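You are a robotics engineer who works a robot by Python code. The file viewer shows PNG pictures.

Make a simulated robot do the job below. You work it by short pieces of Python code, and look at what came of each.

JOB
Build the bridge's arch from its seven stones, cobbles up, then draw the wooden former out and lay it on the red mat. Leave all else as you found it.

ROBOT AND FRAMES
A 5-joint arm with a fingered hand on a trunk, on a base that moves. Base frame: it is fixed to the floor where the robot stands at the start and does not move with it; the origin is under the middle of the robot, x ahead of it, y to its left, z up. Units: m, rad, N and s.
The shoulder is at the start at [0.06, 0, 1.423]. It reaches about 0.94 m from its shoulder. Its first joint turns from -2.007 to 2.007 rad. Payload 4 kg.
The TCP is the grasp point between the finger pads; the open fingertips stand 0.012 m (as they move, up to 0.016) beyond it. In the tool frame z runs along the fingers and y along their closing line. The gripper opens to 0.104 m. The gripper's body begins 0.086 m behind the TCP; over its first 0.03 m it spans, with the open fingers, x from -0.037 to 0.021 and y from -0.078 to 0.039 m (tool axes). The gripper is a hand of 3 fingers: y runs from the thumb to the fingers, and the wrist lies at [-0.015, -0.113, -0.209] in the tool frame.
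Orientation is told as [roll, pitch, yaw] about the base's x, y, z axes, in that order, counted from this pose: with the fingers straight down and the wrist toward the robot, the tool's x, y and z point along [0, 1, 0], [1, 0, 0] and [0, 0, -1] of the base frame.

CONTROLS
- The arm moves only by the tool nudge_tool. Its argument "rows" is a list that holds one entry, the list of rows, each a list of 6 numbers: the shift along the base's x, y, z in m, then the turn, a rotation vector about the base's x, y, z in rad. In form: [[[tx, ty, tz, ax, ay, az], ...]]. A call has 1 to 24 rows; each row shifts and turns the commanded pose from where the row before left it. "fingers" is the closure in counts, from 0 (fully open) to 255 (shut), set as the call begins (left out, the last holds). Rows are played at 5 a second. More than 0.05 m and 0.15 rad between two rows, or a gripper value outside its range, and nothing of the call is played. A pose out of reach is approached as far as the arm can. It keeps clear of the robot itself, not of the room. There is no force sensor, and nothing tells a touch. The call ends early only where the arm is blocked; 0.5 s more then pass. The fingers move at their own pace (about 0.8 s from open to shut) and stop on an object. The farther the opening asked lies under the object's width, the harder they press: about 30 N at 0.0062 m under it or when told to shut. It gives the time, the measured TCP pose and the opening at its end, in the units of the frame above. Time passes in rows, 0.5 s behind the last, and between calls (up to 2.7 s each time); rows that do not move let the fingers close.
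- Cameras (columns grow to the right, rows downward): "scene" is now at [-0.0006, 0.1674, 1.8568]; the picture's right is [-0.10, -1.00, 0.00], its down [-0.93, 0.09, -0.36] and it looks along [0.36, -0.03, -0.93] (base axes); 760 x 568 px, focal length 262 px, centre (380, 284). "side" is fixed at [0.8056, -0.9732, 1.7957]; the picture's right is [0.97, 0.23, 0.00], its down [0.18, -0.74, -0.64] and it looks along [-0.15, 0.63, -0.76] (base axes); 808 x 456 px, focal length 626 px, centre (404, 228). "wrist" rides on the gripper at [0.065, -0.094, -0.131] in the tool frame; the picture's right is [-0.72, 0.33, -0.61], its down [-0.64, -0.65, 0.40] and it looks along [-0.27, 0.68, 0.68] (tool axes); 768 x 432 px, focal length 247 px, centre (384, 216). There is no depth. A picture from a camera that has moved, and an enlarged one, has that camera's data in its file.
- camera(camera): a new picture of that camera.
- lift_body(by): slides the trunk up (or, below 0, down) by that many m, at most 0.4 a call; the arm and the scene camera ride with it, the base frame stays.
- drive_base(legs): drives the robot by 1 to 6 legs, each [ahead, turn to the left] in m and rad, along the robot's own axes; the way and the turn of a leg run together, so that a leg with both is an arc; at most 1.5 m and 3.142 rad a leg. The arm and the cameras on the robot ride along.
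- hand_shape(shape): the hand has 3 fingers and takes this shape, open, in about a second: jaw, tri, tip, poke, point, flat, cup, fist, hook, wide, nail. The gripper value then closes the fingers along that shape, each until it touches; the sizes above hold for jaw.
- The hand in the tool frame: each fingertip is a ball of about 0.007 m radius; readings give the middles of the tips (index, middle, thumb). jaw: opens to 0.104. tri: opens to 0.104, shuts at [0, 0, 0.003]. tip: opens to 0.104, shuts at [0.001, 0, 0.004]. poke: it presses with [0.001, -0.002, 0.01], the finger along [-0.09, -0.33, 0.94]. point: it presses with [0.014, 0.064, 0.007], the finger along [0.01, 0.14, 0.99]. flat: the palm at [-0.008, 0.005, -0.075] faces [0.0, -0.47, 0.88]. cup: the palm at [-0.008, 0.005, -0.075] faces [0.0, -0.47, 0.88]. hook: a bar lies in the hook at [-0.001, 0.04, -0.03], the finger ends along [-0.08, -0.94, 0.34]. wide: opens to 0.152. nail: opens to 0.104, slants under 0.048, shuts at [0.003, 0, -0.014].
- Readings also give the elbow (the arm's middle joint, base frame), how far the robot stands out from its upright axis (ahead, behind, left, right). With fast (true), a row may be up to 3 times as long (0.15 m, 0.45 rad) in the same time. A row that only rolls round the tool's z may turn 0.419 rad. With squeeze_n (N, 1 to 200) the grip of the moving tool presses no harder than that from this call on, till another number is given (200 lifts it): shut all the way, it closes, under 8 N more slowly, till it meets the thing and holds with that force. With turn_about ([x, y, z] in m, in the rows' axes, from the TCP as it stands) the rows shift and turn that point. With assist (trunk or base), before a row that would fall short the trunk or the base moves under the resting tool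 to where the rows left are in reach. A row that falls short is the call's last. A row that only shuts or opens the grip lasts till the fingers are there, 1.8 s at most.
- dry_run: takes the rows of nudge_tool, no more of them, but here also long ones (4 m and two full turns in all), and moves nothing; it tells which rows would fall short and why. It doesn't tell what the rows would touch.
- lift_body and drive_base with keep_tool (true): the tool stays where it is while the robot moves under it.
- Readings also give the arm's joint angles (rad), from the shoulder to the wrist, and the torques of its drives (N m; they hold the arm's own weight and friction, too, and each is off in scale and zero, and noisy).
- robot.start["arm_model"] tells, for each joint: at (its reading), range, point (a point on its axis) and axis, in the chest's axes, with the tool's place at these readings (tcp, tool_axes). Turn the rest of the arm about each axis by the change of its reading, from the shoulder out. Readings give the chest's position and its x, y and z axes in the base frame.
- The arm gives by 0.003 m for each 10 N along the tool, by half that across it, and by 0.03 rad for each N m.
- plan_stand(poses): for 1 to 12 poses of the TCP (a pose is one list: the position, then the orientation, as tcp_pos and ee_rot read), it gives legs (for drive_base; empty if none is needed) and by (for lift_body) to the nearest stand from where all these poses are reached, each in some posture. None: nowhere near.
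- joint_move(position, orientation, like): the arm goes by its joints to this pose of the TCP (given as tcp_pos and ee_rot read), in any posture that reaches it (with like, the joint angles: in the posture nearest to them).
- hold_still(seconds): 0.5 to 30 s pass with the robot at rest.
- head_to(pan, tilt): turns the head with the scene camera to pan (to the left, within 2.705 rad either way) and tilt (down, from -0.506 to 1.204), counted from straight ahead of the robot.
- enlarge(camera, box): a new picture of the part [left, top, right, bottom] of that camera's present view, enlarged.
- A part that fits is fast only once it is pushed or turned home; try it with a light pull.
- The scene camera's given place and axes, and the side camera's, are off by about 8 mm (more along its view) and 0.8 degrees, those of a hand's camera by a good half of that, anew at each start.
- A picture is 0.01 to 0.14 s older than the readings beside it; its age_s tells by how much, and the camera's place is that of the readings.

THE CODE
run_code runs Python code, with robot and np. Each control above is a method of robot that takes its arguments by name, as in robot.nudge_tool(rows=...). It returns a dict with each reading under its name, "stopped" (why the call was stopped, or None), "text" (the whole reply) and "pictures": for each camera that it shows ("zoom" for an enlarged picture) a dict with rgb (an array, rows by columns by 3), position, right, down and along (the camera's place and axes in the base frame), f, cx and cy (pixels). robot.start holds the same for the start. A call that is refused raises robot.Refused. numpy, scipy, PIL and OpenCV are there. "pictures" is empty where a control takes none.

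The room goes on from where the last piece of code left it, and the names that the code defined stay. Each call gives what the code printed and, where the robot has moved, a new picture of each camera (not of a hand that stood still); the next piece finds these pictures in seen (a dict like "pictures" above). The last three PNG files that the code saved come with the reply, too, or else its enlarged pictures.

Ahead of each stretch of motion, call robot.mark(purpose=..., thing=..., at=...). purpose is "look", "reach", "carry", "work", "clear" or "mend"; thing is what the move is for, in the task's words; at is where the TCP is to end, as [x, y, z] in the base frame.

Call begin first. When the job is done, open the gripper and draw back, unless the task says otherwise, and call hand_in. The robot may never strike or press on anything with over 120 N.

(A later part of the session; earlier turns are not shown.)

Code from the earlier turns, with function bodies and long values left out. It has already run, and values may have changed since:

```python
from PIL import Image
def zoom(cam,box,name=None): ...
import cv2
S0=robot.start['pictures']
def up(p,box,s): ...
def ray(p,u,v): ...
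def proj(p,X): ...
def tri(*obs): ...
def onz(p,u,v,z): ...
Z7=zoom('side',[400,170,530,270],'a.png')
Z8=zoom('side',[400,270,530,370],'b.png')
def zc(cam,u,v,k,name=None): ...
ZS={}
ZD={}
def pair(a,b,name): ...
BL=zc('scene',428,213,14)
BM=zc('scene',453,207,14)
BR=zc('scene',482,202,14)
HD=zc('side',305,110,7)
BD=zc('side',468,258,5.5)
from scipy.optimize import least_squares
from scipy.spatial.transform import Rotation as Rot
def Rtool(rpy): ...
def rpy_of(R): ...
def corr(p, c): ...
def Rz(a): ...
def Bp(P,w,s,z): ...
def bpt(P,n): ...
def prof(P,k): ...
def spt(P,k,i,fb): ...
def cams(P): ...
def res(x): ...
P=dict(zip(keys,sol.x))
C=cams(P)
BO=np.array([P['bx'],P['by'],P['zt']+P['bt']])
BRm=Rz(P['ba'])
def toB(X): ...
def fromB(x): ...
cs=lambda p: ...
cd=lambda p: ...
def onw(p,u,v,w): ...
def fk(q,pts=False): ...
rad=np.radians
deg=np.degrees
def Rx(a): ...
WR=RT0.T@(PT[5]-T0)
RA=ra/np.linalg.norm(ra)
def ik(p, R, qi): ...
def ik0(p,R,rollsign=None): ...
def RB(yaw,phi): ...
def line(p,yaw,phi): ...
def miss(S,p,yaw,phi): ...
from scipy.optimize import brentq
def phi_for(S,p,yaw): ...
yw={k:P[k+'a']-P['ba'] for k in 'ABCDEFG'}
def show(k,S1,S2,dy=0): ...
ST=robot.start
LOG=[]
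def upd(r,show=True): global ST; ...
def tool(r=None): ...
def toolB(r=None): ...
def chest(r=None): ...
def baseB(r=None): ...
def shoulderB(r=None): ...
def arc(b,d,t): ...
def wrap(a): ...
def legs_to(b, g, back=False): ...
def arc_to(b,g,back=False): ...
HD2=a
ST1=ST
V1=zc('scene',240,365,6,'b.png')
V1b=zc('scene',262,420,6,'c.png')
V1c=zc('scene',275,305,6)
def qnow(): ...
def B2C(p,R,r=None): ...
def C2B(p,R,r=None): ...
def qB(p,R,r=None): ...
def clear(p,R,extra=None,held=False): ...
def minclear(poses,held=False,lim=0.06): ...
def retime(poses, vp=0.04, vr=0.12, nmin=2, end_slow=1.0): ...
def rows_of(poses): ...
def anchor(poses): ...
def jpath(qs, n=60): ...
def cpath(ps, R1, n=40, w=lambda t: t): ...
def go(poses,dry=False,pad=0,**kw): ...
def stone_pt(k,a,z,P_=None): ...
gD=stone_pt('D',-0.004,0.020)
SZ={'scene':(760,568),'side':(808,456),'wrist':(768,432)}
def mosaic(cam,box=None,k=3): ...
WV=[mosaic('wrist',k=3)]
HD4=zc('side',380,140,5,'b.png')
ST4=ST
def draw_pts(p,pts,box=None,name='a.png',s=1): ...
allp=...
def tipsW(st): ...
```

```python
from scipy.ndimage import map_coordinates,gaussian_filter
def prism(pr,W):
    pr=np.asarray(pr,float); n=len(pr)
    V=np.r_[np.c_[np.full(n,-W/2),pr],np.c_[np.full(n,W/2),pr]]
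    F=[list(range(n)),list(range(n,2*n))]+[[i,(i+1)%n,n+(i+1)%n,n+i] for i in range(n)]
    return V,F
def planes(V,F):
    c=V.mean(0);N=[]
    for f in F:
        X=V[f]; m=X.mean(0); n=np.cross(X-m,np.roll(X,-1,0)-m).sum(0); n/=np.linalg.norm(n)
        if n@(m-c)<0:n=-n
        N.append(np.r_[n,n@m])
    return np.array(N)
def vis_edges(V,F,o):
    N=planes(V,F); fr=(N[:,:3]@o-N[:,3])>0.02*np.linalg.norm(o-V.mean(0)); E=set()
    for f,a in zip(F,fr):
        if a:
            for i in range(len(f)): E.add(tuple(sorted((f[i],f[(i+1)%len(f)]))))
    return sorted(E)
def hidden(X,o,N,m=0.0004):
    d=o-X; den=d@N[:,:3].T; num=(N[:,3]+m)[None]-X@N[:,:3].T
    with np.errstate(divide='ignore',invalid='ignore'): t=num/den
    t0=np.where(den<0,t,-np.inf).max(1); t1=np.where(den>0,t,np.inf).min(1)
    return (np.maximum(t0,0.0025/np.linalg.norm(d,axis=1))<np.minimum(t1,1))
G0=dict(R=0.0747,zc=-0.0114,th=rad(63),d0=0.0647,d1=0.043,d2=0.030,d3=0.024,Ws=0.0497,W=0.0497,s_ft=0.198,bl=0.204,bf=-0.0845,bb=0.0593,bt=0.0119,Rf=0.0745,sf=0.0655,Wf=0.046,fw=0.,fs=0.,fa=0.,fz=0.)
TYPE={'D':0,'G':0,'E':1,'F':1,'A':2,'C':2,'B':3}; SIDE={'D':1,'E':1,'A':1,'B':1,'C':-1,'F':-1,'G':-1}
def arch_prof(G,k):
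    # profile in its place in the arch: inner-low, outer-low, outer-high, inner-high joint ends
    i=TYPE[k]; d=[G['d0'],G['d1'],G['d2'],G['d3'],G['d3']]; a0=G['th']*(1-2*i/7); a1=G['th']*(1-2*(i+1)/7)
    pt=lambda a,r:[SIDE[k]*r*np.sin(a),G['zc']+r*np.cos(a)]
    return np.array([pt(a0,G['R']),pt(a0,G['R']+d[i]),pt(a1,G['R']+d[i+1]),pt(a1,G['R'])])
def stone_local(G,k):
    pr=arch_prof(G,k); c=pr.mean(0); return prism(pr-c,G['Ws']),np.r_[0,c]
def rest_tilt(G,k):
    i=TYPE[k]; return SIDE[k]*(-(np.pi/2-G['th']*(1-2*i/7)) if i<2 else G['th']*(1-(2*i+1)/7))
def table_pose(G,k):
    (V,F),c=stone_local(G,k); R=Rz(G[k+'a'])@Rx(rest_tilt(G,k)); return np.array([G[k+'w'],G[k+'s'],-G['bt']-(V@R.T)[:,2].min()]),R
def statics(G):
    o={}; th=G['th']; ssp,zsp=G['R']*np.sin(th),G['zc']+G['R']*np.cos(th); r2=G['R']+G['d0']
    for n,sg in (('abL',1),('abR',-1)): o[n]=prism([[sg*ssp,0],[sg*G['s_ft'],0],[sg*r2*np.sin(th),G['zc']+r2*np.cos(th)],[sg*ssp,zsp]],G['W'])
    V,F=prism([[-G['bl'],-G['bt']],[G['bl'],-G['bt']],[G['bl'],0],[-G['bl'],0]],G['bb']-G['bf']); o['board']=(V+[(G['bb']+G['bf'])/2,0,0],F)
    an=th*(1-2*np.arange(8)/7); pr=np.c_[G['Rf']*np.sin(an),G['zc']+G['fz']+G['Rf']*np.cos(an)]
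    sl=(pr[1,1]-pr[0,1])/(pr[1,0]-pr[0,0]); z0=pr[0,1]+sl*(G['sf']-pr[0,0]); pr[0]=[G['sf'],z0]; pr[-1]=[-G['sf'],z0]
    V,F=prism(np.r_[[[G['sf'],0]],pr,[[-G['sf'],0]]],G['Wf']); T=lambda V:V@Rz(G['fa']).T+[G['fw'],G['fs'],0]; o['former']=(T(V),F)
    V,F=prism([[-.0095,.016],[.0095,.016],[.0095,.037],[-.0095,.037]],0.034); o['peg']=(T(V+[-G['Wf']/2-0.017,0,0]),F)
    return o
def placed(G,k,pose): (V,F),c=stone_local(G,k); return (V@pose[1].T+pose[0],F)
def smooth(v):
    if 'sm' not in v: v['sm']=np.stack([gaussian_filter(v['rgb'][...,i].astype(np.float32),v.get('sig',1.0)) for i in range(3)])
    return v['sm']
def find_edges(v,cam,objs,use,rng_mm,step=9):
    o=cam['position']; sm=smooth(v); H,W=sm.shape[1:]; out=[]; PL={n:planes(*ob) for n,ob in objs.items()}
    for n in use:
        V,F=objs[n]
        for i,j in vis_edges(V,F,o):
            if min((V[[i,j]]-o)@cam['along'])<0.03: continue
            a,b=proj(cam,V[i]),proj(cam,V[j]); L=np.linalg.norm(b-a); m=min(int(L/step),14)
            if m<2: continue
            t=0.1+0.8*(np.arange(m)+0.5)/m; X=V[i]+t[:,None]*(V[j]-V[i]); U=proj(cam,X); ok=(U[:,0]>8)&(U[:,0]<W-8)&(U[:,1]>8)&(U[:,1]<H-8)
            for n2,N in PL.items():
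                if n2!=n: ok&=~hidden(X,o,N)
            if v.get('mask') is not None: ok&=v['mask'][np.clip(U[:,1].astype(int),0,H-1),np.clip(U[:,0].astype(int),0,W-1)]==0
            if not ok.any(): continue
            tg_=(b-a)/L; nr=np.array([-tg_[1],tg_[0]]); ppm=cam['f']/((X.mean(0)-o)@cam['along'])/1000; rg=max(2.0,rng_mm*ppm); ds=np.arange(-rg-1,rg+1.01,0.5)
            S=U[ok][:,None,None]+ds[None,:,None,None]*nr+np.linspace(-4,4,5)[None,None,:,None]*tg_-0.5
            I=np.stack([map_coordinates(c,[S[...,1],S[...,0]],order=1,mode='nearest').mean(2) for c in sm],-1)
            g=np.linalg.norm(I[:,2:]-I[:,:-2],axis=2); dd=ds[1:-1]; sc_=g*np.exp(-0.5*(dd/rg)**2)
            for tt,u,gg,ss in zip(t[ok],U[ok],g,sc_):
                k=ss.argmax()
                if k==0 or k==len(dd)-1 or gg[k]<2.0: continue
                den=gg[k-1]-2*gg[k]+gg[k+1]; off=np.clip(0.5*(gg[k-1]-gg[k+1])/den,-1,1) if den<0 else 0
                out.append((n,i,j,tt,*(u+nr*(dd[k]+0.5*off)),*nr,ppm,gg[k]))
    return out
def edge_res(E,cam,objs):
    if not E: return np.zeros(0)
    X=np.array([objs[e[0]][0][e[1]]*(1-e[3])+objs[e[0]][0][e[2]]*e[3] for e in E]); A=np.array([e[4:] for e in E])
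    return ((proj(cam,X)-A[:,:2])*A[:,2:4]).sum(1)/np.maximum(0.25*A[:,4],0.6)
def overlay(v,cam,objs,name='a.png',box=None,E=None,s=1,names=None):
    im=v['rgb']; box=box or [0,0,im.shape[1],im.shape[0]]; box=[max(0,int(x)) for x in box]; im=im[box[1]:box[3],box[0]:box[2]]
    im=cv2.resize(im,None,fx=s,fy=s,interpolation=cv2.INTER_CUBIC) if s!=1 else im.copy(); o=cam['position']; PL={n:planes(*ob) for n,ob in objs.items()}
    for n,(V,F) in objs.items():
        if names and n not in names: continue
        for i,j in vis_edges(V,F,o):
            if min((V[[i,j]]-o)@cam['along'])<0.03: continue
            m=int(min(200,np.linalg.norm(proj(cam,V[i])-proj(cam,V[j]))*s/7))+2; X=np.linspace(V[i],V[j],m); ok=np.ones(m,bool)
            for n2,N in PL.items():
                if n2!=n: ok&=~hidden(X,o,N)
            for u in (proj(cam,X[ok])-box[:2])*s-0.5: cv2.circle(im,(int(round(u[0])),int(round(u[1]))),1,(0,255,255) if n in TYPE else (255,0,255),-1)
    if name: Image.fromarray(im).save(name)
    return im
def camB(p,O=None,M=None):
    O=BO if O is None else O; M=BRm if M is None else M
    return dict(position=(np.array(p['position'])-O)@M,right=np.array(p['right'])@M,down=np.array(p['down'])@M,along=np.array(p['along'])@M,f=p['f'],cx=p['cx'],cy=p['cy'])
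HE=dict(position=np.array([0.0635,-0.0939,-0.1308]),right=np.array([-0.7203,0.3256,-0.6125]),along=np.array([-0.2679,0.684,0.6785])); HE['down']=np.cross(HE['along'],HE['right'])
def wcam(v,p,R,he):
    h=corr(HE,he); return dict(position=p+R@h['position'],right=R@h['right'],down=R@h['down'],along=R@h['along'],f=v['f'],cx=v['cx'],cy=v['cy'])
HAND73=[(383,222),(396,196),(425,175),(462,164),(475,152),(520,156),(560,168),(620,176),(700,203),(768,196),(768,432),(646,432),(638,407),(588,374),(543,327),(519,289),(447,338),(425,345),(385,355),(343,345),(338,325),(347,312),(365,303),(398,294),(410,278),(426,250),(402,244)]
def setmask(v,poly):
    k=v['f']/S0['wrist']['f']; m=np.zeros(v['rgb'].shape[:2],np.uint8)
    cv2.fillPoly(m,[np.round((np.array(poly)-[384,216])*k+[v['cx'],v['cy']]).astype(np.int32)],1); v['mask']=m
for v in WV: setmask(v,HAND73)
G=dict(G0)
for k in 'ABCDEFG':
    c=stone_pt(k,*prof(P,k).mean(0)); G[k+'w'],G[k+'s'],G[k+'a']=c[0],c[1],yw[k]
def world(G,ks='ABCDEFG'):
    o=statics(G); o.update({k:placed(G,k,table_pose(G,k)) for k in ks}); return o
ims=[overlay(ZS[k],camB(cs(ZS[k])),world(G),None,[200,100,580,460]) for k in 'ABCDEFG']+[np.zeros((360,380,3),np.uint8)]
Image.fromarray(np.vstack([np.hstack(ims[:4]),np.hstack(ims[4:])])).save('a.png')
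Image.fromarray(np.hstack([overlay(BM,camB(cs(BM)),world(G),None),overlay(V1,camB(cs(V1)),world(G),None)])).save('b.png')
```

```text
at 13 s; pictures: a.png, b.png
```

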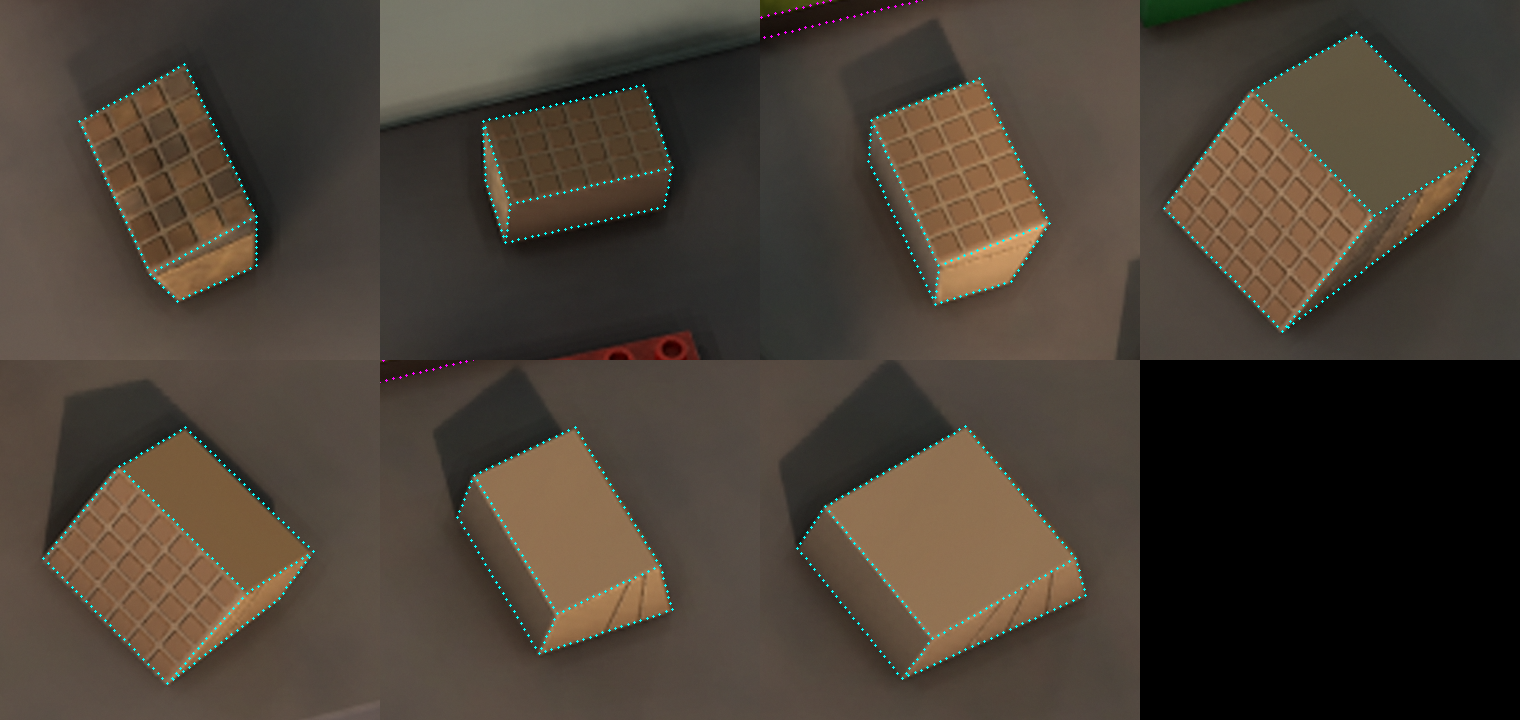

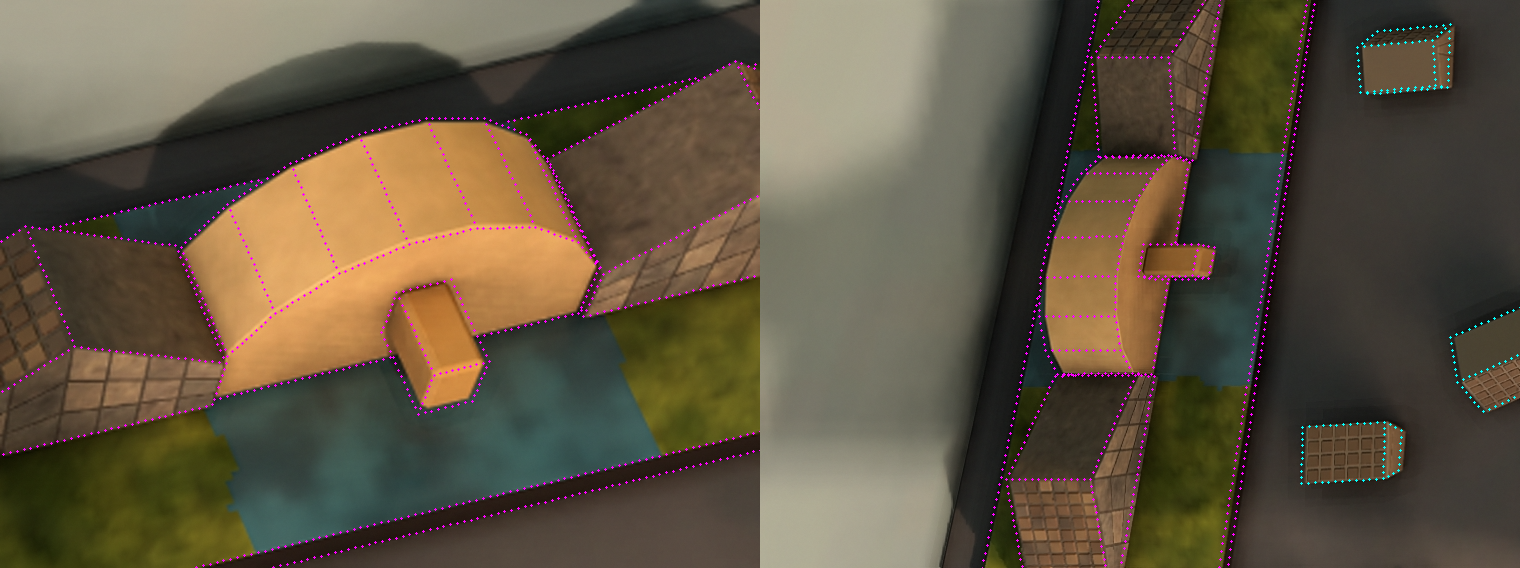

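```python
for v in list(ZS.values())+[BL,BM,BR]: v['sig']=1.8
VIEWS=[('s0',ZS[k],[k]) for k in 'ABCDEFG']+[('d',ZD[k],[k]) for k in 'BCDEFG']+[('s0',BL,['abL','board']),('s0',BR,['abR','board']),('s0',BM,['former']),('d',Z7,['abL','board']),('d',Z8,['abR','board']),('d',BD,['former']),
 ('s1',V1,['abL','abR','former','F','C']),('s1',V1b,['abL','board','B','D']),('s1',V1c,['G','F','abR','board']),('w0',WV[0],['A','B','C','D','E','abL','abR','former','board']),('w1',WV[1],['D','C','B','former','abR','board'])]
X0=dict(G); X0.update({f'o{i}':0. for i in range(4)})
for i in range(6): X0[f'cs{i}']=C['s'][i]; X0[f'cd{i}']=C['d'][i]; X0[f'he{i}']=0.
for n in ('s0','s1','w0','w1'):
    for i in range(6): X0[f'{n}n{i}']=0.
vec=lambda X,n,m=6: np.array([X[f'{n}{i}'] for i in range(m)])
def frame(X): o=vec(X,'o',4); return BO+o[:3],Rz(o[3])@BRm
def toolX(X,st,n=None):
    O,M=frame(X); p,R=tool(st); e=vec(X,n+'n') if n else np.zeros(6); return (p+e[:3]-O)@M,M.T@Rot.from_rotvec(e[3:]).as_matrix()@R
def camX(X,g,v):
    O,M=frame(X)
    if g=='d': return camB(corr(v,vec(X,'cd')),O,M)
    if g[0]=='s': return camB(corr(v,vec(X,'cs')+vec(X,g+'n')),O,M)
    return wcam(v,*toolX(X,v['st'],g),vec(X,'he'))
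TIPW=[(WV[1],0,1183,656,3),(WV[1],1,1226,697,3),(WV[1],2,1052,985,5)]
TIPD=[(HD4,ST4,'w1',1,500,273,3),(HD4,ST4,'w1',2,295,305,3),(HD4,ST4,'w1',0,486,250,4),(HD,robot.start,None,1,537,150,8),(HD,robot.start,None,2,375,367,8),(HD2,ST1,None,0,554,428,8)]
def tipres(X):
    r=[]; h=vec(X,'he')
    for v,i,u,w,sg in TIPW: r+=list((proj(wcam(v,np.zeros(3),np.eye(3),h),np.array(v['st']['fingertips'][i]))-[u,w])/sg)
    for v,st,n,i,u,w,sg in TIPD:
        p,R=toolX(X,st,n); r+=list((proj(camX(X,'d',v),p+R@st['fingertips'][i])-[u,w])/sg)
    return r
def priors(X):
    r=list(vec(X,'cs')/[.006,.006,.01,.01,.01,.01])+list(vec(X,'cd')/[.006,.006,.01,.01,.01,.01])+list(vec(X,'he')/[.003,.003,.005,.006,.006,.006])
    for n in ('s0','s1','w0','w1'): r+=list(vec(X,n+'n')/[.0008,.0008,.0008,.0015,.0015,.0015])
    return r+[X['fz']/0.003]
def bundle(X,free,rngs,views):
    for rg in rngs:
        ob=world(X); EE=[find_edges(v,camX(X,g,v),ob,use,rg[g[0]]) for g,v,use in views]
        EE=[[e for e in E if e[0]!='former' or e[-1]>4] for E in EE]
        def f(x):
            Y=dict(X); Y.update(zip(free,x)); ob=world(Y)
            e=np.concatenate([edge_res(E,camX(Y,g,v),ob) for E,(g,v,use) in zip(EE,views)]); f.e=e
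            return np.r_[np.sign(e)*np.sqrt(np.log1p(e*e))*0.6,tipres(Y),priors(Y)]
        s=least_squares(f,[X[k] for k in free],x_scale=0.001,max_nfev=12); X=dict(X); X.update(zip(free,s.x)); f(s.x)
        print(rg,len(f.e),'median',np.median(np.abs(f.e)).round(2))
    return X
import time; t0=time.time()
ext=[k for k in X0 if k not in G]
X=bundle(X0,ext,[dict(s=1.5,d=1.5,w=4),dict(s=1.2,d=1.2,w=2)],VIEWS); print(time.time()-t0)
X=bundle(X,list(X0),[dict(s=1.2,d=1.0,w=1.2)],VIEWS); print(time.time()-t0)
print({k:round(float(v),4) for k,v in X.items()}); print(np.round(tipres(X),1))
overlay(WV[1],camX(X,'w1',WV[1]),world(X),'a.png',[750,400,1750,1296])
```

```text
{'s': 1.5, 'd': 1.5, 'w': 4} 3306 median 0.95
{'s': 1.2, 'd': 1.2, 'w': 2} 3463 median 0.87
65.78523921966553
{'s': 1.2, 'd': 1.0, 'w': 1.2} 3439 median 0.54
130.2421474456787
{'R': 0.074, 'zc': -0.0106, 'th': 1.1058, 'd0': 0.0657, 'd1': 0.0434, 'd2': 0.0304, 'd3': 0.0246, 'Ws': 0.05, 'W': 0.0502, 's_ft': 0.1995, 'bl': 0.2049, 'bf': -0.0849, 'bb': 0.0599, 'bt': 0.012, 'Rf': 0.0746, 'sf': 0.0653, 'Wf': 0.0443, 'fw': 0.0, 'fs': -0.0, 'fa': 0.0024, 'fz': -0.0009, 'Aw': -0.2122, 'As': 0.5997, 'Aa': 3.3337, 'Bw': 0.0539, 'Bs': 0.273, 'Ba': 1.5584, 'Cw': -0.157, 'Cs': 0.1119, 'Ca': 0.0463, 'Dw': -0.2039, 'Ds': 0.2161, 'Da': 0.4172, 'Ew': -0.2443, 'Es': 0.0546, 'Ea': 0.3927, 'Fw': -0.1588, 'Fs': -0.1301, 'Fa': 0.0774, 'Gw': -0.1905, 'Gs': -0.3094, 'Ga': 0.1834, 'o0': 0.0013, 'o1': -0.0001, 'o2': -0.0018, 'o3': -0.0033, 'cs0': -0.0087, 'cd0': 0.0, 'he0': -0.0051, 'cs1': 0.0052, 'cd1': 0.0034, 'he1': -0.0004, 'cs2': -0.0051, 'cd2': -0.0013, 'he2': -0.0006, 'cs3': 0.0101, 'cd3': -0.0031, 'he3': 0.0029, 'cs4': -0.0196, 'cd4': -0.0006, 'he4': 0.0066, 'cs5': 0.0131, 'cd5': -0.0032, 'he5': -0.0019, 's0n0': 0.0, 's0n1': 0.0001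, 's0n2': -0.0005, 's0n3': 0.0002, 's0n4': -0.0009, 's0n5': 0.0006, 's1n0': -0.0002, 's1n1': 0.0, 's1n2': 0.0005, 's1n3': -0.0, 's1n4': 0.0005, 's1n5': -0.0003, 'w0n0': 0.0006, 'w0n1': 0.0006, 'w0n2': -0.0011, 'w0n3': -0.0004, 'w0n4': -0.0002, 'w0n5': -0.0, 'w1n0': -0.0007, 'w1n1': -0.0004, 'w1n2': 0.0011, 'w1n3': 0.0005, 'w1n4': -0.0008, 'w1n5': -0.0003}
[-1.3  0.4 -1.6  0.6  2.8 -0.   0.  -0.2 -0.4 -0.6  0.7 -0.6 -0.4  0.2 -0.   0.1 -0.  -0.5]
at 13 s; pictures: a.png
```

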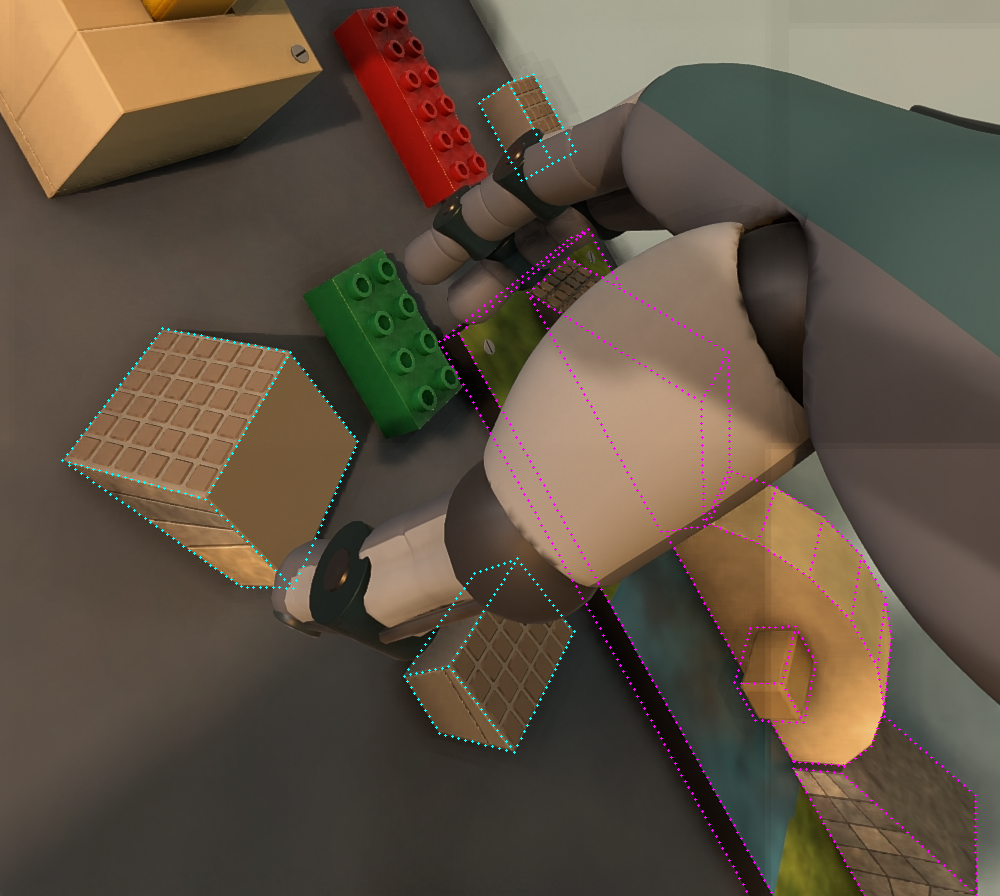

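```python
TL=toolX(X,ST,'w1')
BO,BRm=frame(X); P['ba']=np.arctan2(BRm[1,0],BRm[0,0])
for i in range(4): X[f'o{i}']=0.
G=X; HEc=vec(X,'he'); CD=vec(X,'cd'); CS=vec(X,'cs')
POSE={k:table_pose(G,k) for k in 'ABCDEFG'}
print('tool est',TL[0],'read',toolB()[0],'fk',C2B(*fk(qnow()))[0])
def shift(p,R=None):
    # target as seen (true) -> target in terms of the present reading
    a,Ra=toolB(); return p+(a-TL[0]) if R is None else (p+(a-TL[0]),Ra@TL[1].T@R)
def grasp_pose(k,dz=0.0015,da=0.,dyaw=0.,br=(-1.3,1.3)):
    p,R=POSE[k]; yaw=G[k+'a']+dyaw; c=p+Rz(yaw)@[0,da,dz]
    f=brentq(lambda f:miss(shoulderB(),c-RB(yaw,f)@[-0.0012,-0.001,0.004],yaw,f),*br); Rg=RB(yaw,f)
    return c-Rg@[-0.0012,-0.001,0.004],Rg,f
pg,Rg,f=grasp_pose('D'); print(pg,deg(f),POSE['D'][0])
pg_=shift(pg)
path=cpath([pg_+[0,0,0.04],pg_],Rg); print(minclear(path),cpath.er)
robot.mark(purpose='reach',thing='left springer stone',at=fromB(pg).round(3).tolist())
r=go(retime(path,0.025,0.1))
v=mosaic('wrist',[230,130,490,400],3); WV.append(v); setmask(v,HAND73)
overlay(v,wcam(v,*toolB(),HEc),world(G),'a.png'); a=zc('side',380,165,6,'b.png')
```

```text
tool est [-0.2069  0.22    0.08  ] read [-0.2062  0.2202  0.0789] fk [-0.2069  0.2178  0.081 ]
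[-0.2036  0.2179  0.0082] -3.43079272959668 [-0.2039  0.2161  0.0028]
{'table': 0.006, 'block': 0.048, 'green': 0.015} 2.6216645336957207e-05
t 14.7 stopped None | tcpB [-0.2032  0.217   0.0083] rpyB [-3.67  0.06 23.89] open 0.0729 q [-1.81   1.112  1.744 -0.361 -0.105] baseB [ -0.7438   0.0774 -84.5255] chest z 1.2439
at 15 s; pictures: scene, wrist, side, a.png, b.png
```

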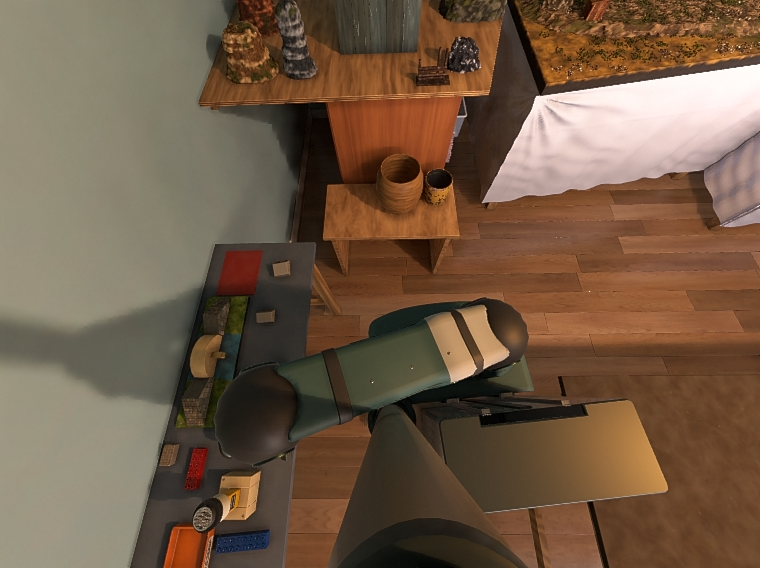

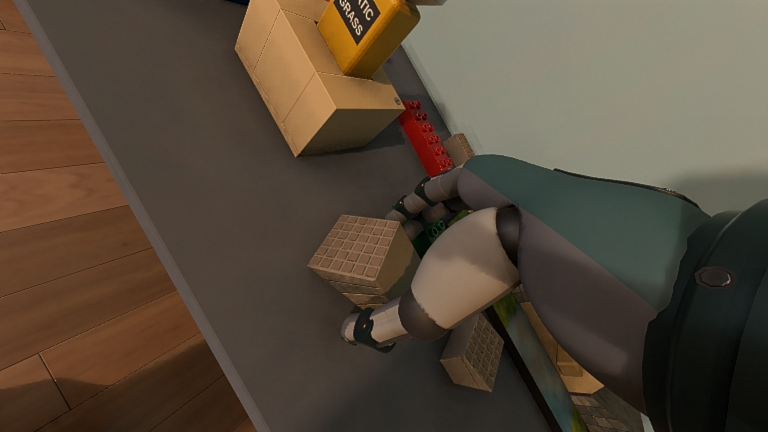

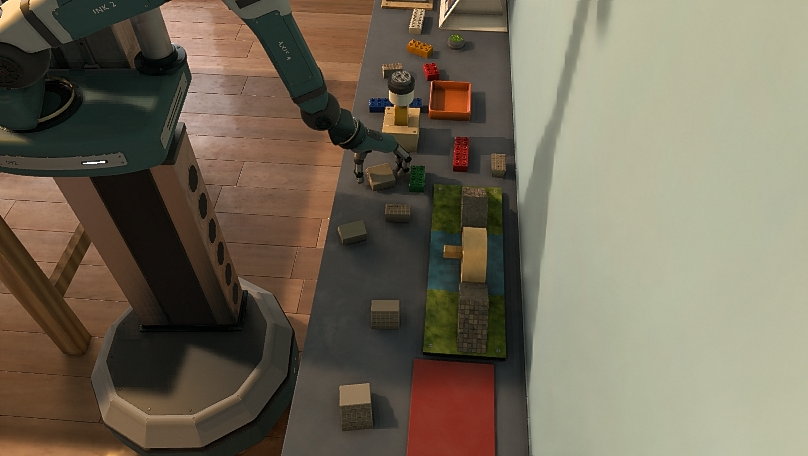

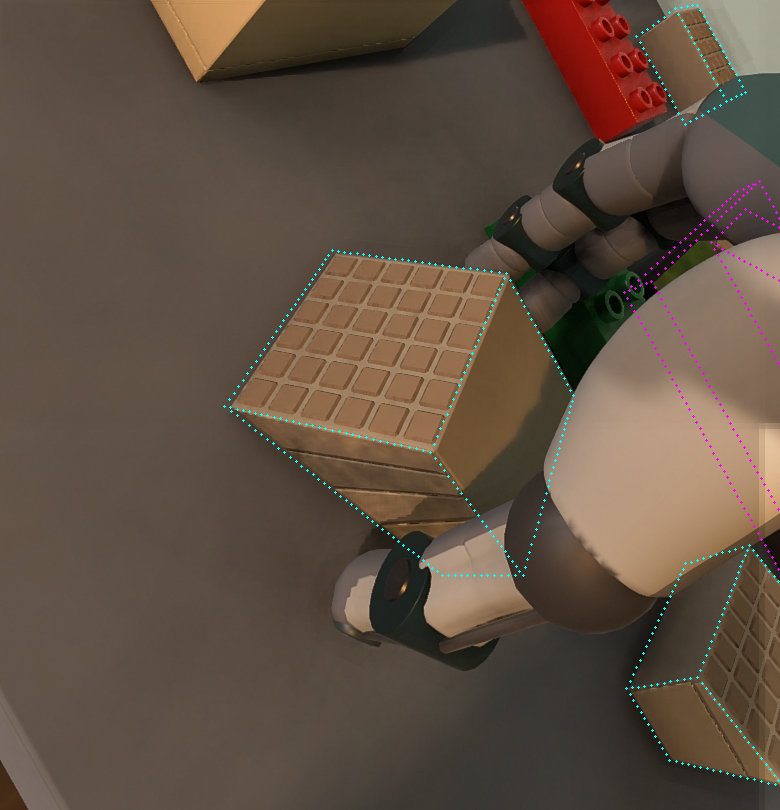

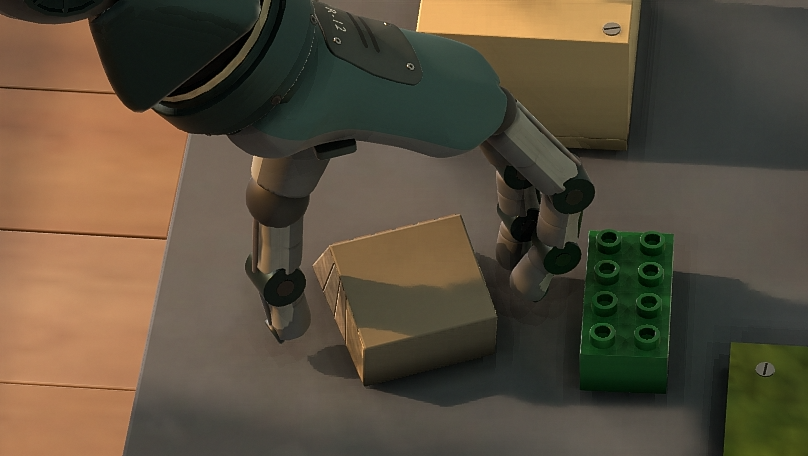

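```python
def grip(n=15):
    r=upd(robot.nudge_tool(rows=[[[0.]*6]],fingers=255,squeeze_n=n)); print(r['fingertips']); return r
r=grip(15)
if 0.044<r['opening']<0.054:
    robot.mark(purpose='carry',thing='left springer stone',at=fromB([0,0.085,0.05]).round(3).tolist())
    p,R=toolB(); path=cpath([p+[0,0,0.06],p+[0.035,0.012,0.10]],R); print(minclear(path,True))
    r=go(retime(path,0.035,0.1)); print(r['fingertips'])
    v=mosaic('wrist',k=3); Image.fromarray(v['rgb'][400:1200,800:1700]).save('a.png'); a=zc('side',392,135,6,'b.png')
```

```text
t 16.5 stopped None | tcpB [-0.2034  0.2169  0.0079] rpyB [-3.67  0.06 23.89] open 0.0447 q [-1.81   1.112  1.744 -0.363 -0.103] baseB [ -0.7437   0.0774 -84.5255] chest z 1.2439
[[0.006, 0.0281, 0.0032], [-0.0111, 0.0292, 0.0041], [0.0003, -0.0308, 0.0038]]
{'table': -0.015, 'block': 0.049, 'applic': 0.058, 'green': 0.016}
t 18.2 stopped None | tcpB [-0.1684  0.229   0.1071] rpyB [-3.67  0.06 23.89] open 0.0442 q [-1.812  0.908  1.731 -0.145 -0.103] baseB [ -0.7436   0.0774 -84.5255] chest z 1.2439
[[0.006, 0.0281, 0.0032], [-0.0111, 0.0292, 0.0041], [0.0003, -0.0308, 0.0038]]
at 18 s; pictures: scene, wrist, side, a.png, b.png
```

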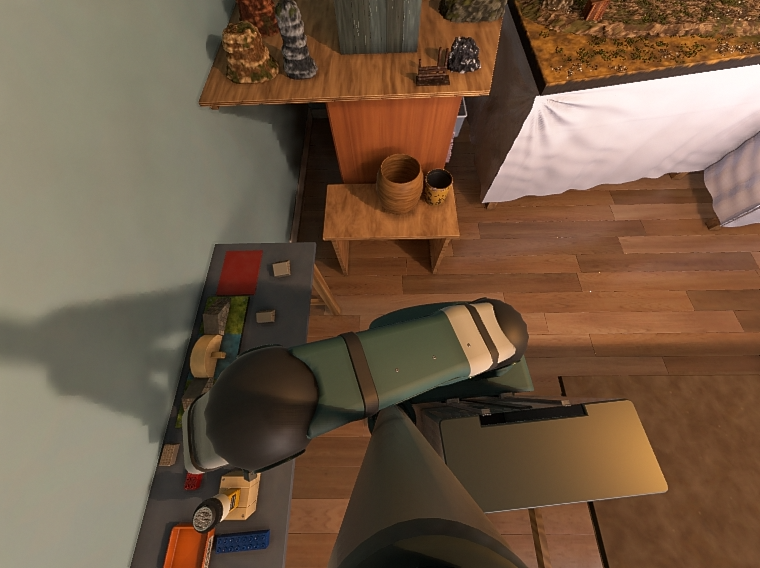

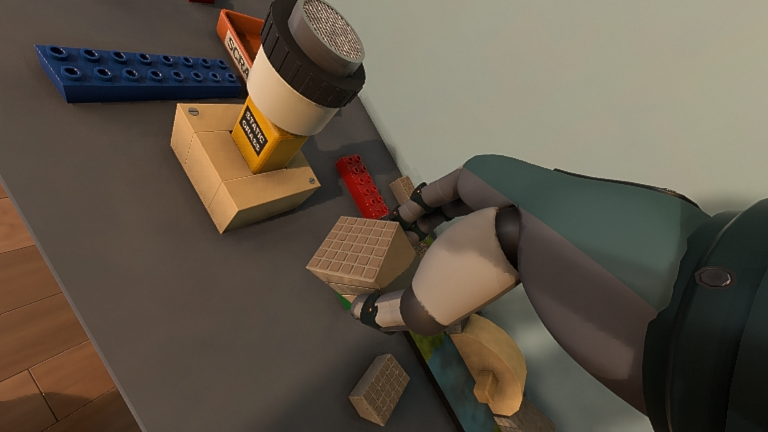

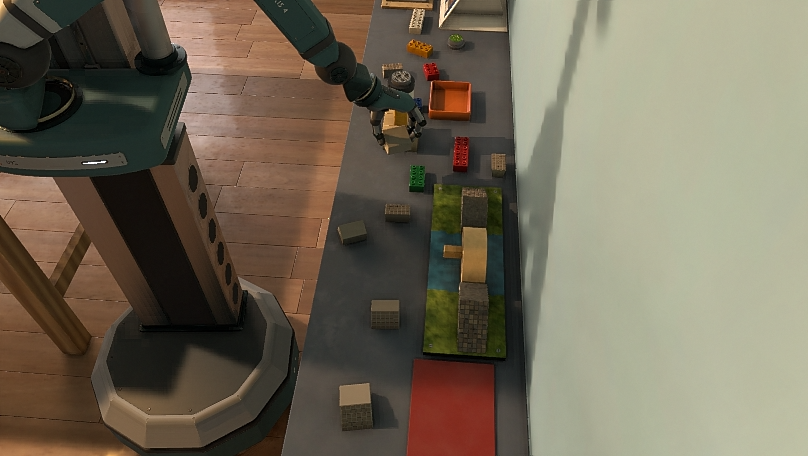

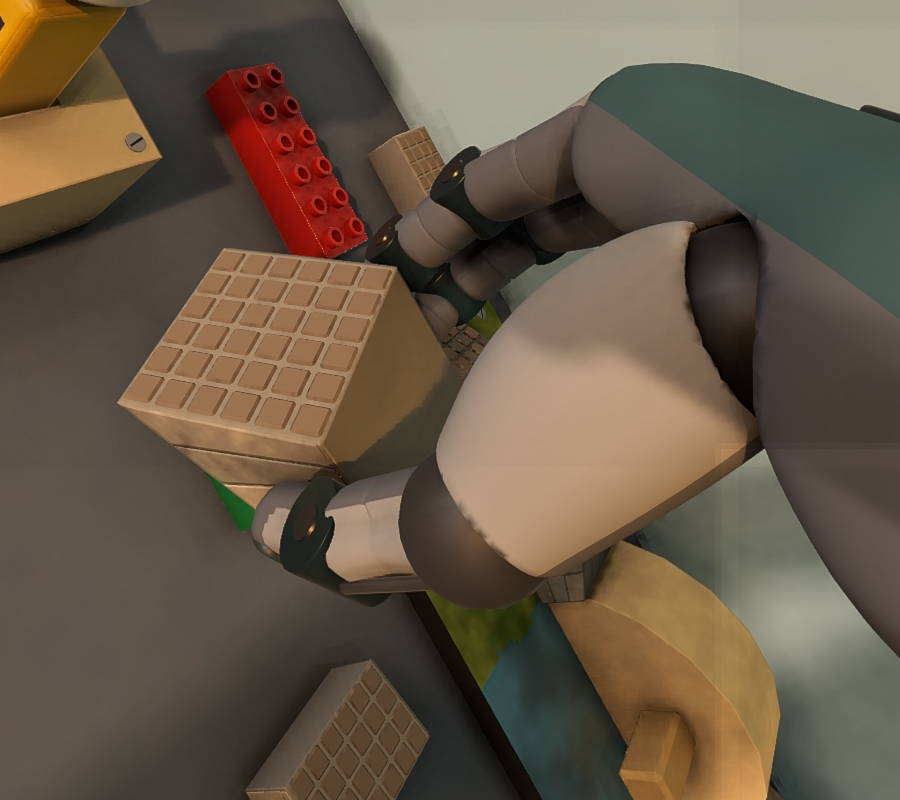

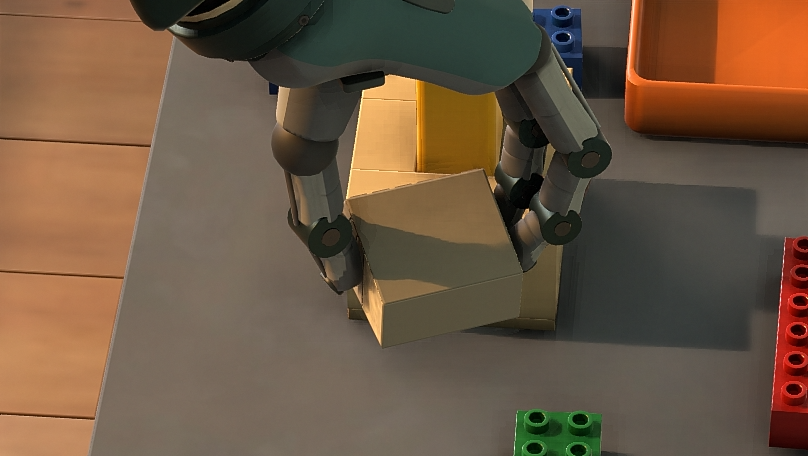

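```python
HAND45=[(398,224),(396,210),(410,203),(410,192),(422,180),(458,165),(475,152),(520,156),(560,168),(620,176),(700,203),(768,196),(768,432),(646,432),(638,407),(588,374),(543,327),(519,288),(449,328),(428,339),(408,334),(392,338),(360,326),(347,310),(355,293),(378,290),(402,287),(410,280),(416,262),(426,248),(412,242)]
def dpose(pose,e): return pose[0]+e[:3],Rot.from_rotvec(e[3:6]).as_matrix()@pose[1]
def mul(A,B): return A[0]+A[1]@B[0],A[1]@B[1]
def inv(A): return -A[1].T@A[0],A[1].T
def nominal(k): return stone_local(G,k)[1],np.eye(3)
def err(k,pose=None):
    p,R=pose or POSE[k]; return 'mm(w,s,z) %s deg(tilt,pitch,yaw) %s'%(((p-nominal(k)[0])*1000).round(1),deg(Rot.from_matrix(R).as_rotvec()).round(1))
def capsules(v,cam,T):
    # rough mask of the hand in a fixed camera's picture
    tp=np.array(ST['fingertips']); m=np.zeros(v['rgb'].shape[:2],np.uint8); seg=[]
    for i,x in ((0,0.012),(1,-0.014)):
        y=tp[i,1]; a=np.array([(tp[i,0]+x)/2,y+0.014,-0.016]); b=np.array([x,y*0.6+0.036,-0.04]); seg+=[(tp[i],a,.008),(a,b,.010),(b,[x,0.028,-0.08],.012)]
    y=tp[2,1]; seg+=[(tp[2],[0,y-0.006,-0.018],.009),([0,y-0.006,-0.018],[0.003,y*0.5-0.032,-0.055],.012),([0.003,y*0.5-0.032,-0.055],[0.003,-0.04,-0.10],.018),([-0.003,0.015,-0.088],[-0.01,-0.045,-0.12],.031),([-0.015,-0.06,-0.14],[-0.015,-0.113,-0.209],.045),([0.03,-0.08,-0.15],[0.068,-0.1,-0.139],.015)]
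    seg=[(T[0]+T[1]@np.array(a),T[0]+T[1]@np.array(b),r) for a,b,r in seg]+[(T[0]+T[1]@WR,toB(ST['elbow']),0.05)]
    for a,b,r in seg:
        for Xp in np.linspace(a,b,10):
            u=proj(cam,Xp)
            if np.abs(u).max()<2e4: cv2.circle(m,(int(u[0]),int(u[1])),int(r*cam['f']/((Xp-cam['position'])@cam['along'])),1,-1)
    v['mask']=m
HELD=None; INH=None
def scene_objs(T=None,inh=None,poses=None,g=None):
    g=g or G; o=statics(g); ps=dict(POSE); ps.update(poses or {})
    if HELD: ps[HELD]=mul(T or TL,inh or INH)
    o.update({k:placed(g,k,p) for k,p in ps.items()}); return o
def snap(side_at=None,scene_at=None,wk=3):
    global VW
    VW=[]; v=mosaic('wrist',k=wk); setmask(v,HAND45 if ST['opening']<0.055 else HAND73); v['kind']='w'; VW.append(v)
    if side_at is not None:
        u=proj(camB(corr(seen_side,CD)),np.array(side_at)); d=mosaic('side',[u[0]-64,u[1]-72,u[0]+66,u[1]+72],5); d['kind']='d'; capsules(d,camB(corr(d,CD)),toolB()); VW.append(d)
    if scene_at is not None:
        c=robot.camera(camera='scene')['pictures']['scene']; u=proj(camB(corr(c,CS)),np.array(scene_at)); d=mosaic('scene',[u[0]-60,u[1]-45,u[0]+60,u[1]+45],6); d['kind']='s'; capsules(d,camB(corr(d,CS)),toolB()); VW.append(d)
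seen_side=S0['side']
def look(free=(),rngs=(3,1.5,0.9),former=False,ignore=(),sig=(0.002,0.05),show=True):
    global TL,INH,CAMS
    T0_=toolB(); use=[n for n in list(POSE)+['abL','abR','board','former'] if n not in ignore]; n=18+6*len(free)+3; x=np.zeros(n); P0_=dict(POSE); I0=INH
    def build(x):
        T=dpose(T0_,x[:6]); inh=dpose(I0,x[6:12]) if HELD else None; g=G
        if former: g=dict(G); g['fw']+=x[-3]; g['fs']+=x[-2]; g['fa']+=x[-1]
        ps={k:dpose(P0_[k],x[18+6*i:24+6*i]) for i,k in enumerate(free)}
        cams_=[wcam(v,*T,HEc) if v['kind']=='w' else camB(corr(v,CD if v['kind']=='d' else CS+x[12:18])) for v in VW]
        return T,inh,ps,g,cams_,scene_objs(T,inh,ps,g)
    sg=np.r_[[.001]*3,[.002]*3,[.003]*3,[.06]*3,[.001]*3,[.002]*3,([sig[0]]*3+[sig[1]]*3)*len(free),.003,.002,.03]
    for rg in rngs:
        T,inh,ps,g,cams_,ob=build(x); EE=[[e for e in find_edges(v,c,ob,use,rg) if e[0]!='former' or e[-1]>4] for v,c in zip(VW,cams_)]
        def f(x):
            T,inh,ps,g,cams_,ob=build(x); e=np.concatenate([edge_res(E,c,ob) for E,c in zip(EE,cams_)]); f.e=e
            return np.r_[np.sign(e)*np.sqrt(np.log1p(e*e))*0.7,x/sg]
        x=least_squares(f,x,x_scale=sg,max_nfev=15).x; f(x)
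    TL,inh,ps,g,CAMS,ob=build(x); POSE.update(ps); G.update(g)
    names=np.array([e[0] for E in EE for e in E]); print('fit',{k:(int((names==k).sum()),round(float(np.median(np.abs(f.e[names==k]))),1)) for k in use if (names==k).any()},'tool-read mm',(x[:3]*1000).round(1),deg(x[3:6]).round(2))
    if HELD: INH=inh; POSE[HELD]=mul(TL,INH); print('in hand change mm',(x[6:9]*1000).round(1),'deg',deg(x[9:12]).round(1),'| now',err(HELD))
    for k in free: print(k,err(k))
    if former: print('former w,s mm, yaw',round(G['fw']*1000,1),round(G['fs']*1000,1),round(deg(G['fa']),2))
    if show:
        ims=[overlay(VW[0],CAMS[0],ob,None,[760,450,1660,1250])]+[overlay(v,c,ob,None) for v,c in zip(VW[1:],CAMS[1:])]
        H=max(i.shape[0] for i in ims); Image.fromarray(np.hstack([np.pad(i,((0,H-i.shape[0]),(0,0),(0,0))) for i in ims[:2]])).save('a.png')
        if len(ims)>2: Image.fromarray(ims[2]).save('b.png')
HELD='D'; INH=mul(inv((pg,Rg)),POSE['D'])
t0=time.time(); snap(side_at=toolB()[0]); look(); print(time.time()-t0)
def place_T(k,off=(0,0,0)): p,R=nominal(k); return mul((p+np.array(off),R),inv(INH))
def stand_line(T):
    w=T[0]+T[1]@WR; ax=T[1]@RA; a=np.arctan2(ax[1],ax[0]); a=wrap(a+np.pi) if np.cos(a)<0 else a
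    return w,a
def stand(T,Sw,h):
    w,a=stand_line(T); S=np.array([Sw,w[1]+(Sw-w[0])*np.tan(a)]); b=S-0.06*np.array([np.cos(rad(h)),np.sin(rad(h))])
    print('az %.1f J1 %.1f S'%(deg(a),deg(a)-h),S,'base',b,'r %.3f dist %.3f leg %.3f'%(np.linalg.norm(w[:2]-S),np.linalg.norm(np.r_[w[:2]-S,w[2]-shoulderB()[2]]),np.linalg.norm(b-[-0.333,-0.336]))); return np.r_[b,h]
T=place_T('D'); print(T[0],deg(rpy_of(T[1])))
for Sw in (-0.67,-0.685):
    g=stand(T,Sw,-78); L=arc_to(baseB(),g); print(L,arc(baseB(),*L[0]))
```

```text
fit {'A': (28, 0.4), 'B': (27, 1.1), 'C': (103, 0.4), 'D': (133, 0.5), 'abL': (15, 2.4), 'abR': (21, 1.1), 'board': (18, 0.5), 'former': (89, 0.4)} tool-read mm [-0.4  1.2 -0. ] [-0.04 -0.03  0.06]
in hand change mm [-0.1 -1.2 -0.4] deg [ 0.1 -0.9  0.1] | now mm(w,s,z) [-170.2  146.1   55. ] deg(tilt,pitch,yaw) [-27.5  -5.6  23.4]
40.31891489028931
[0.0021 0.0808 0.0522] [24.1364 -0.1678  0.035 ]
az 28.4 J1 106.4 S [-0.67  -0.321] base [-0.6825 -0.2623] r 0.635 dist 0.664 leg 0.357
[[0.3455308040517043, 0.1649000413040067]] [ -0.6825  -0.2623 -75.0774]
az 28.4 J1 106.4 S [-0.685  -0.3291] base [-0.6975 -0.2704] r 0.652 dist 0.680 leg 0.370
[[0.35093113872259735, 0.07251215818733314]] [ -0.6975  -0.2704 -80.3708]
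at 18 s; pictures: a.png
```

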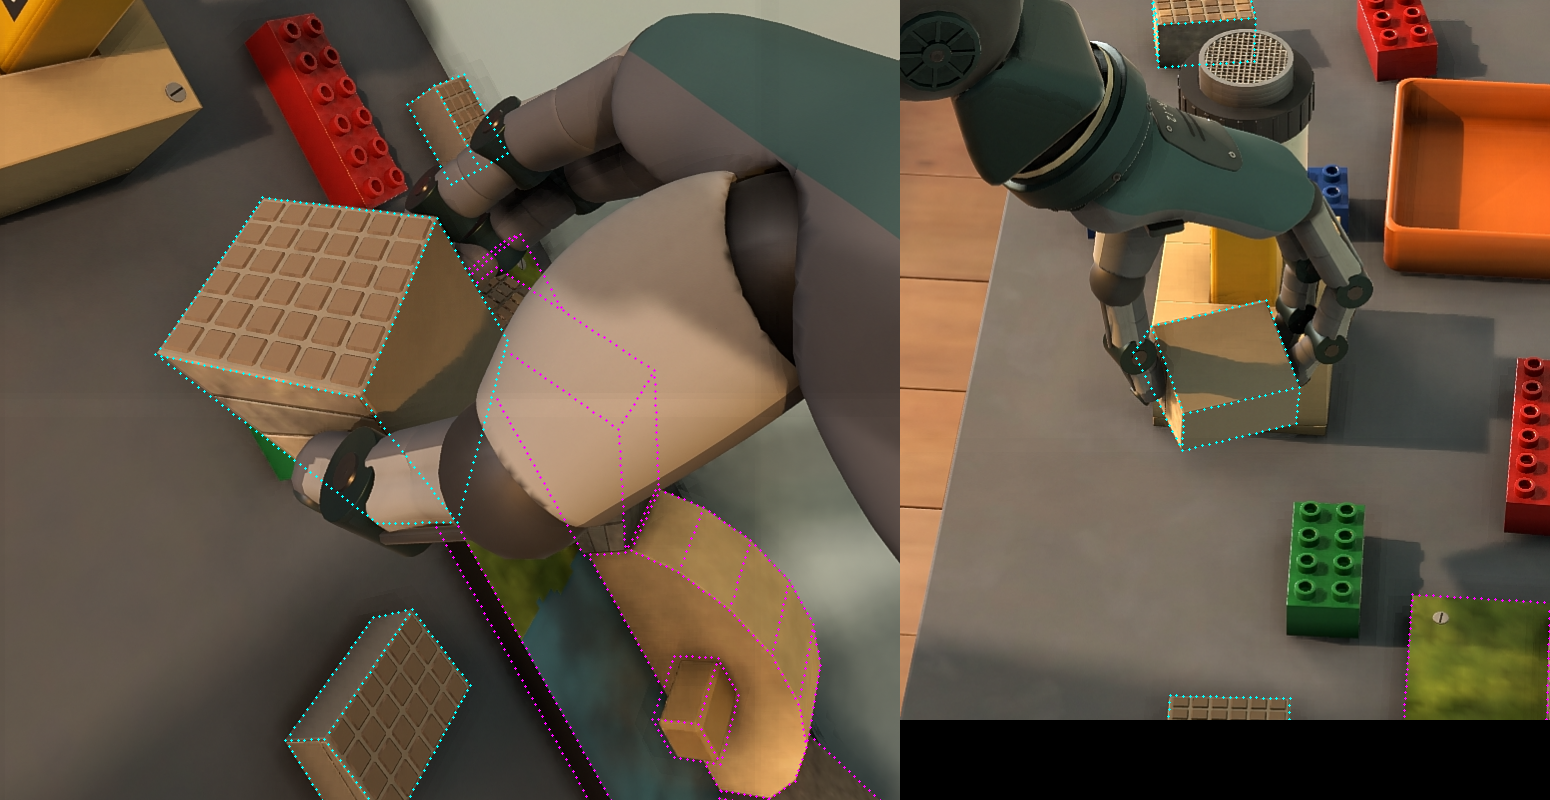

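```python
c=corr(seen['scene'],CS); print('leg',toB(onz(c,340,313,0)),'bench feet',toB(onz(c,346,275,0)),toB(onz(c,434,273,0)))
def ride(L,n=15):
    # hand poses while the base drives the legs
    b0=baseB(); T=toolB(); out=[]; b=b0.copy()
    for d,t in L:
        for f in np.linspace(0,1,n):
            x=arc(b,d*f,t*f); M=Rz(rad(x[2]-b0[2])); out.append((np.r_[x[:2],0]+M@(T[0]-np.r_[b0[:2],0]),M@T[1]))
        b=arc(b,d,t)
    return out
def stand_arc(T,Sw,back=False,h=None):
    h=baseB()[2] if h is None else h
    import io,contextlib
    with contextlib.redirect_stdout(io.StringIO()):
        for i in range(8):
            g=stand(T,Sw,h); L=arc_to(baseB(),g,back); h=arc(baseB(),*L[0])[2]
    stand(T,Sw,h); print(L,'end',arc(baseB(),*L[0])); return L
L=stand_arc(T,-0.675); pp=ride(L); print(minclear(pp,True,0.1),pp[-1][0])
r=upd(robot.drive_base(legs=L))
w,a=stand_line(T); S=shoulderB(); print('miss deg',deg(np.arctan2(w[1]-S[1],w[0]-S[0])-a))
```

```text
leg [-0.2667 -0.368  -0.8122] bench feet [-0.2947 -0.6429 -0.8122] [-0.9108 -0.6489 -0.8122]
az 28.4 J1 105.6 S [-0.675  -0.3237] base [-0.6883 -0.2652] r 0.641 dist 0.670 leg 0.362
[[0.3472506635955463, 0.12864069008419765]] end [ -0.6883  -0.2652 -77.1549]
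{'table': 0.084, 'block': 0.07, 'applic': 0.058, 'bridge': 0.073, 'green': 0.064, 'board': 0.084} [-0.1374 -0.0411  0.1071]
t 20.9 stopped None | tcpB [-0.1381 -0.0377  0.1084] rpyB [-3.61  0.06 31.46] open 0.0436 q [-1.812  0.906  1.731 -0.145 -0.103] baseB [ -0.6879  -0.2633 -77.0624] chest z 1.2433
miss deg -0.13540960890382214
at 21 s; pictures: scene, wrist, side
```

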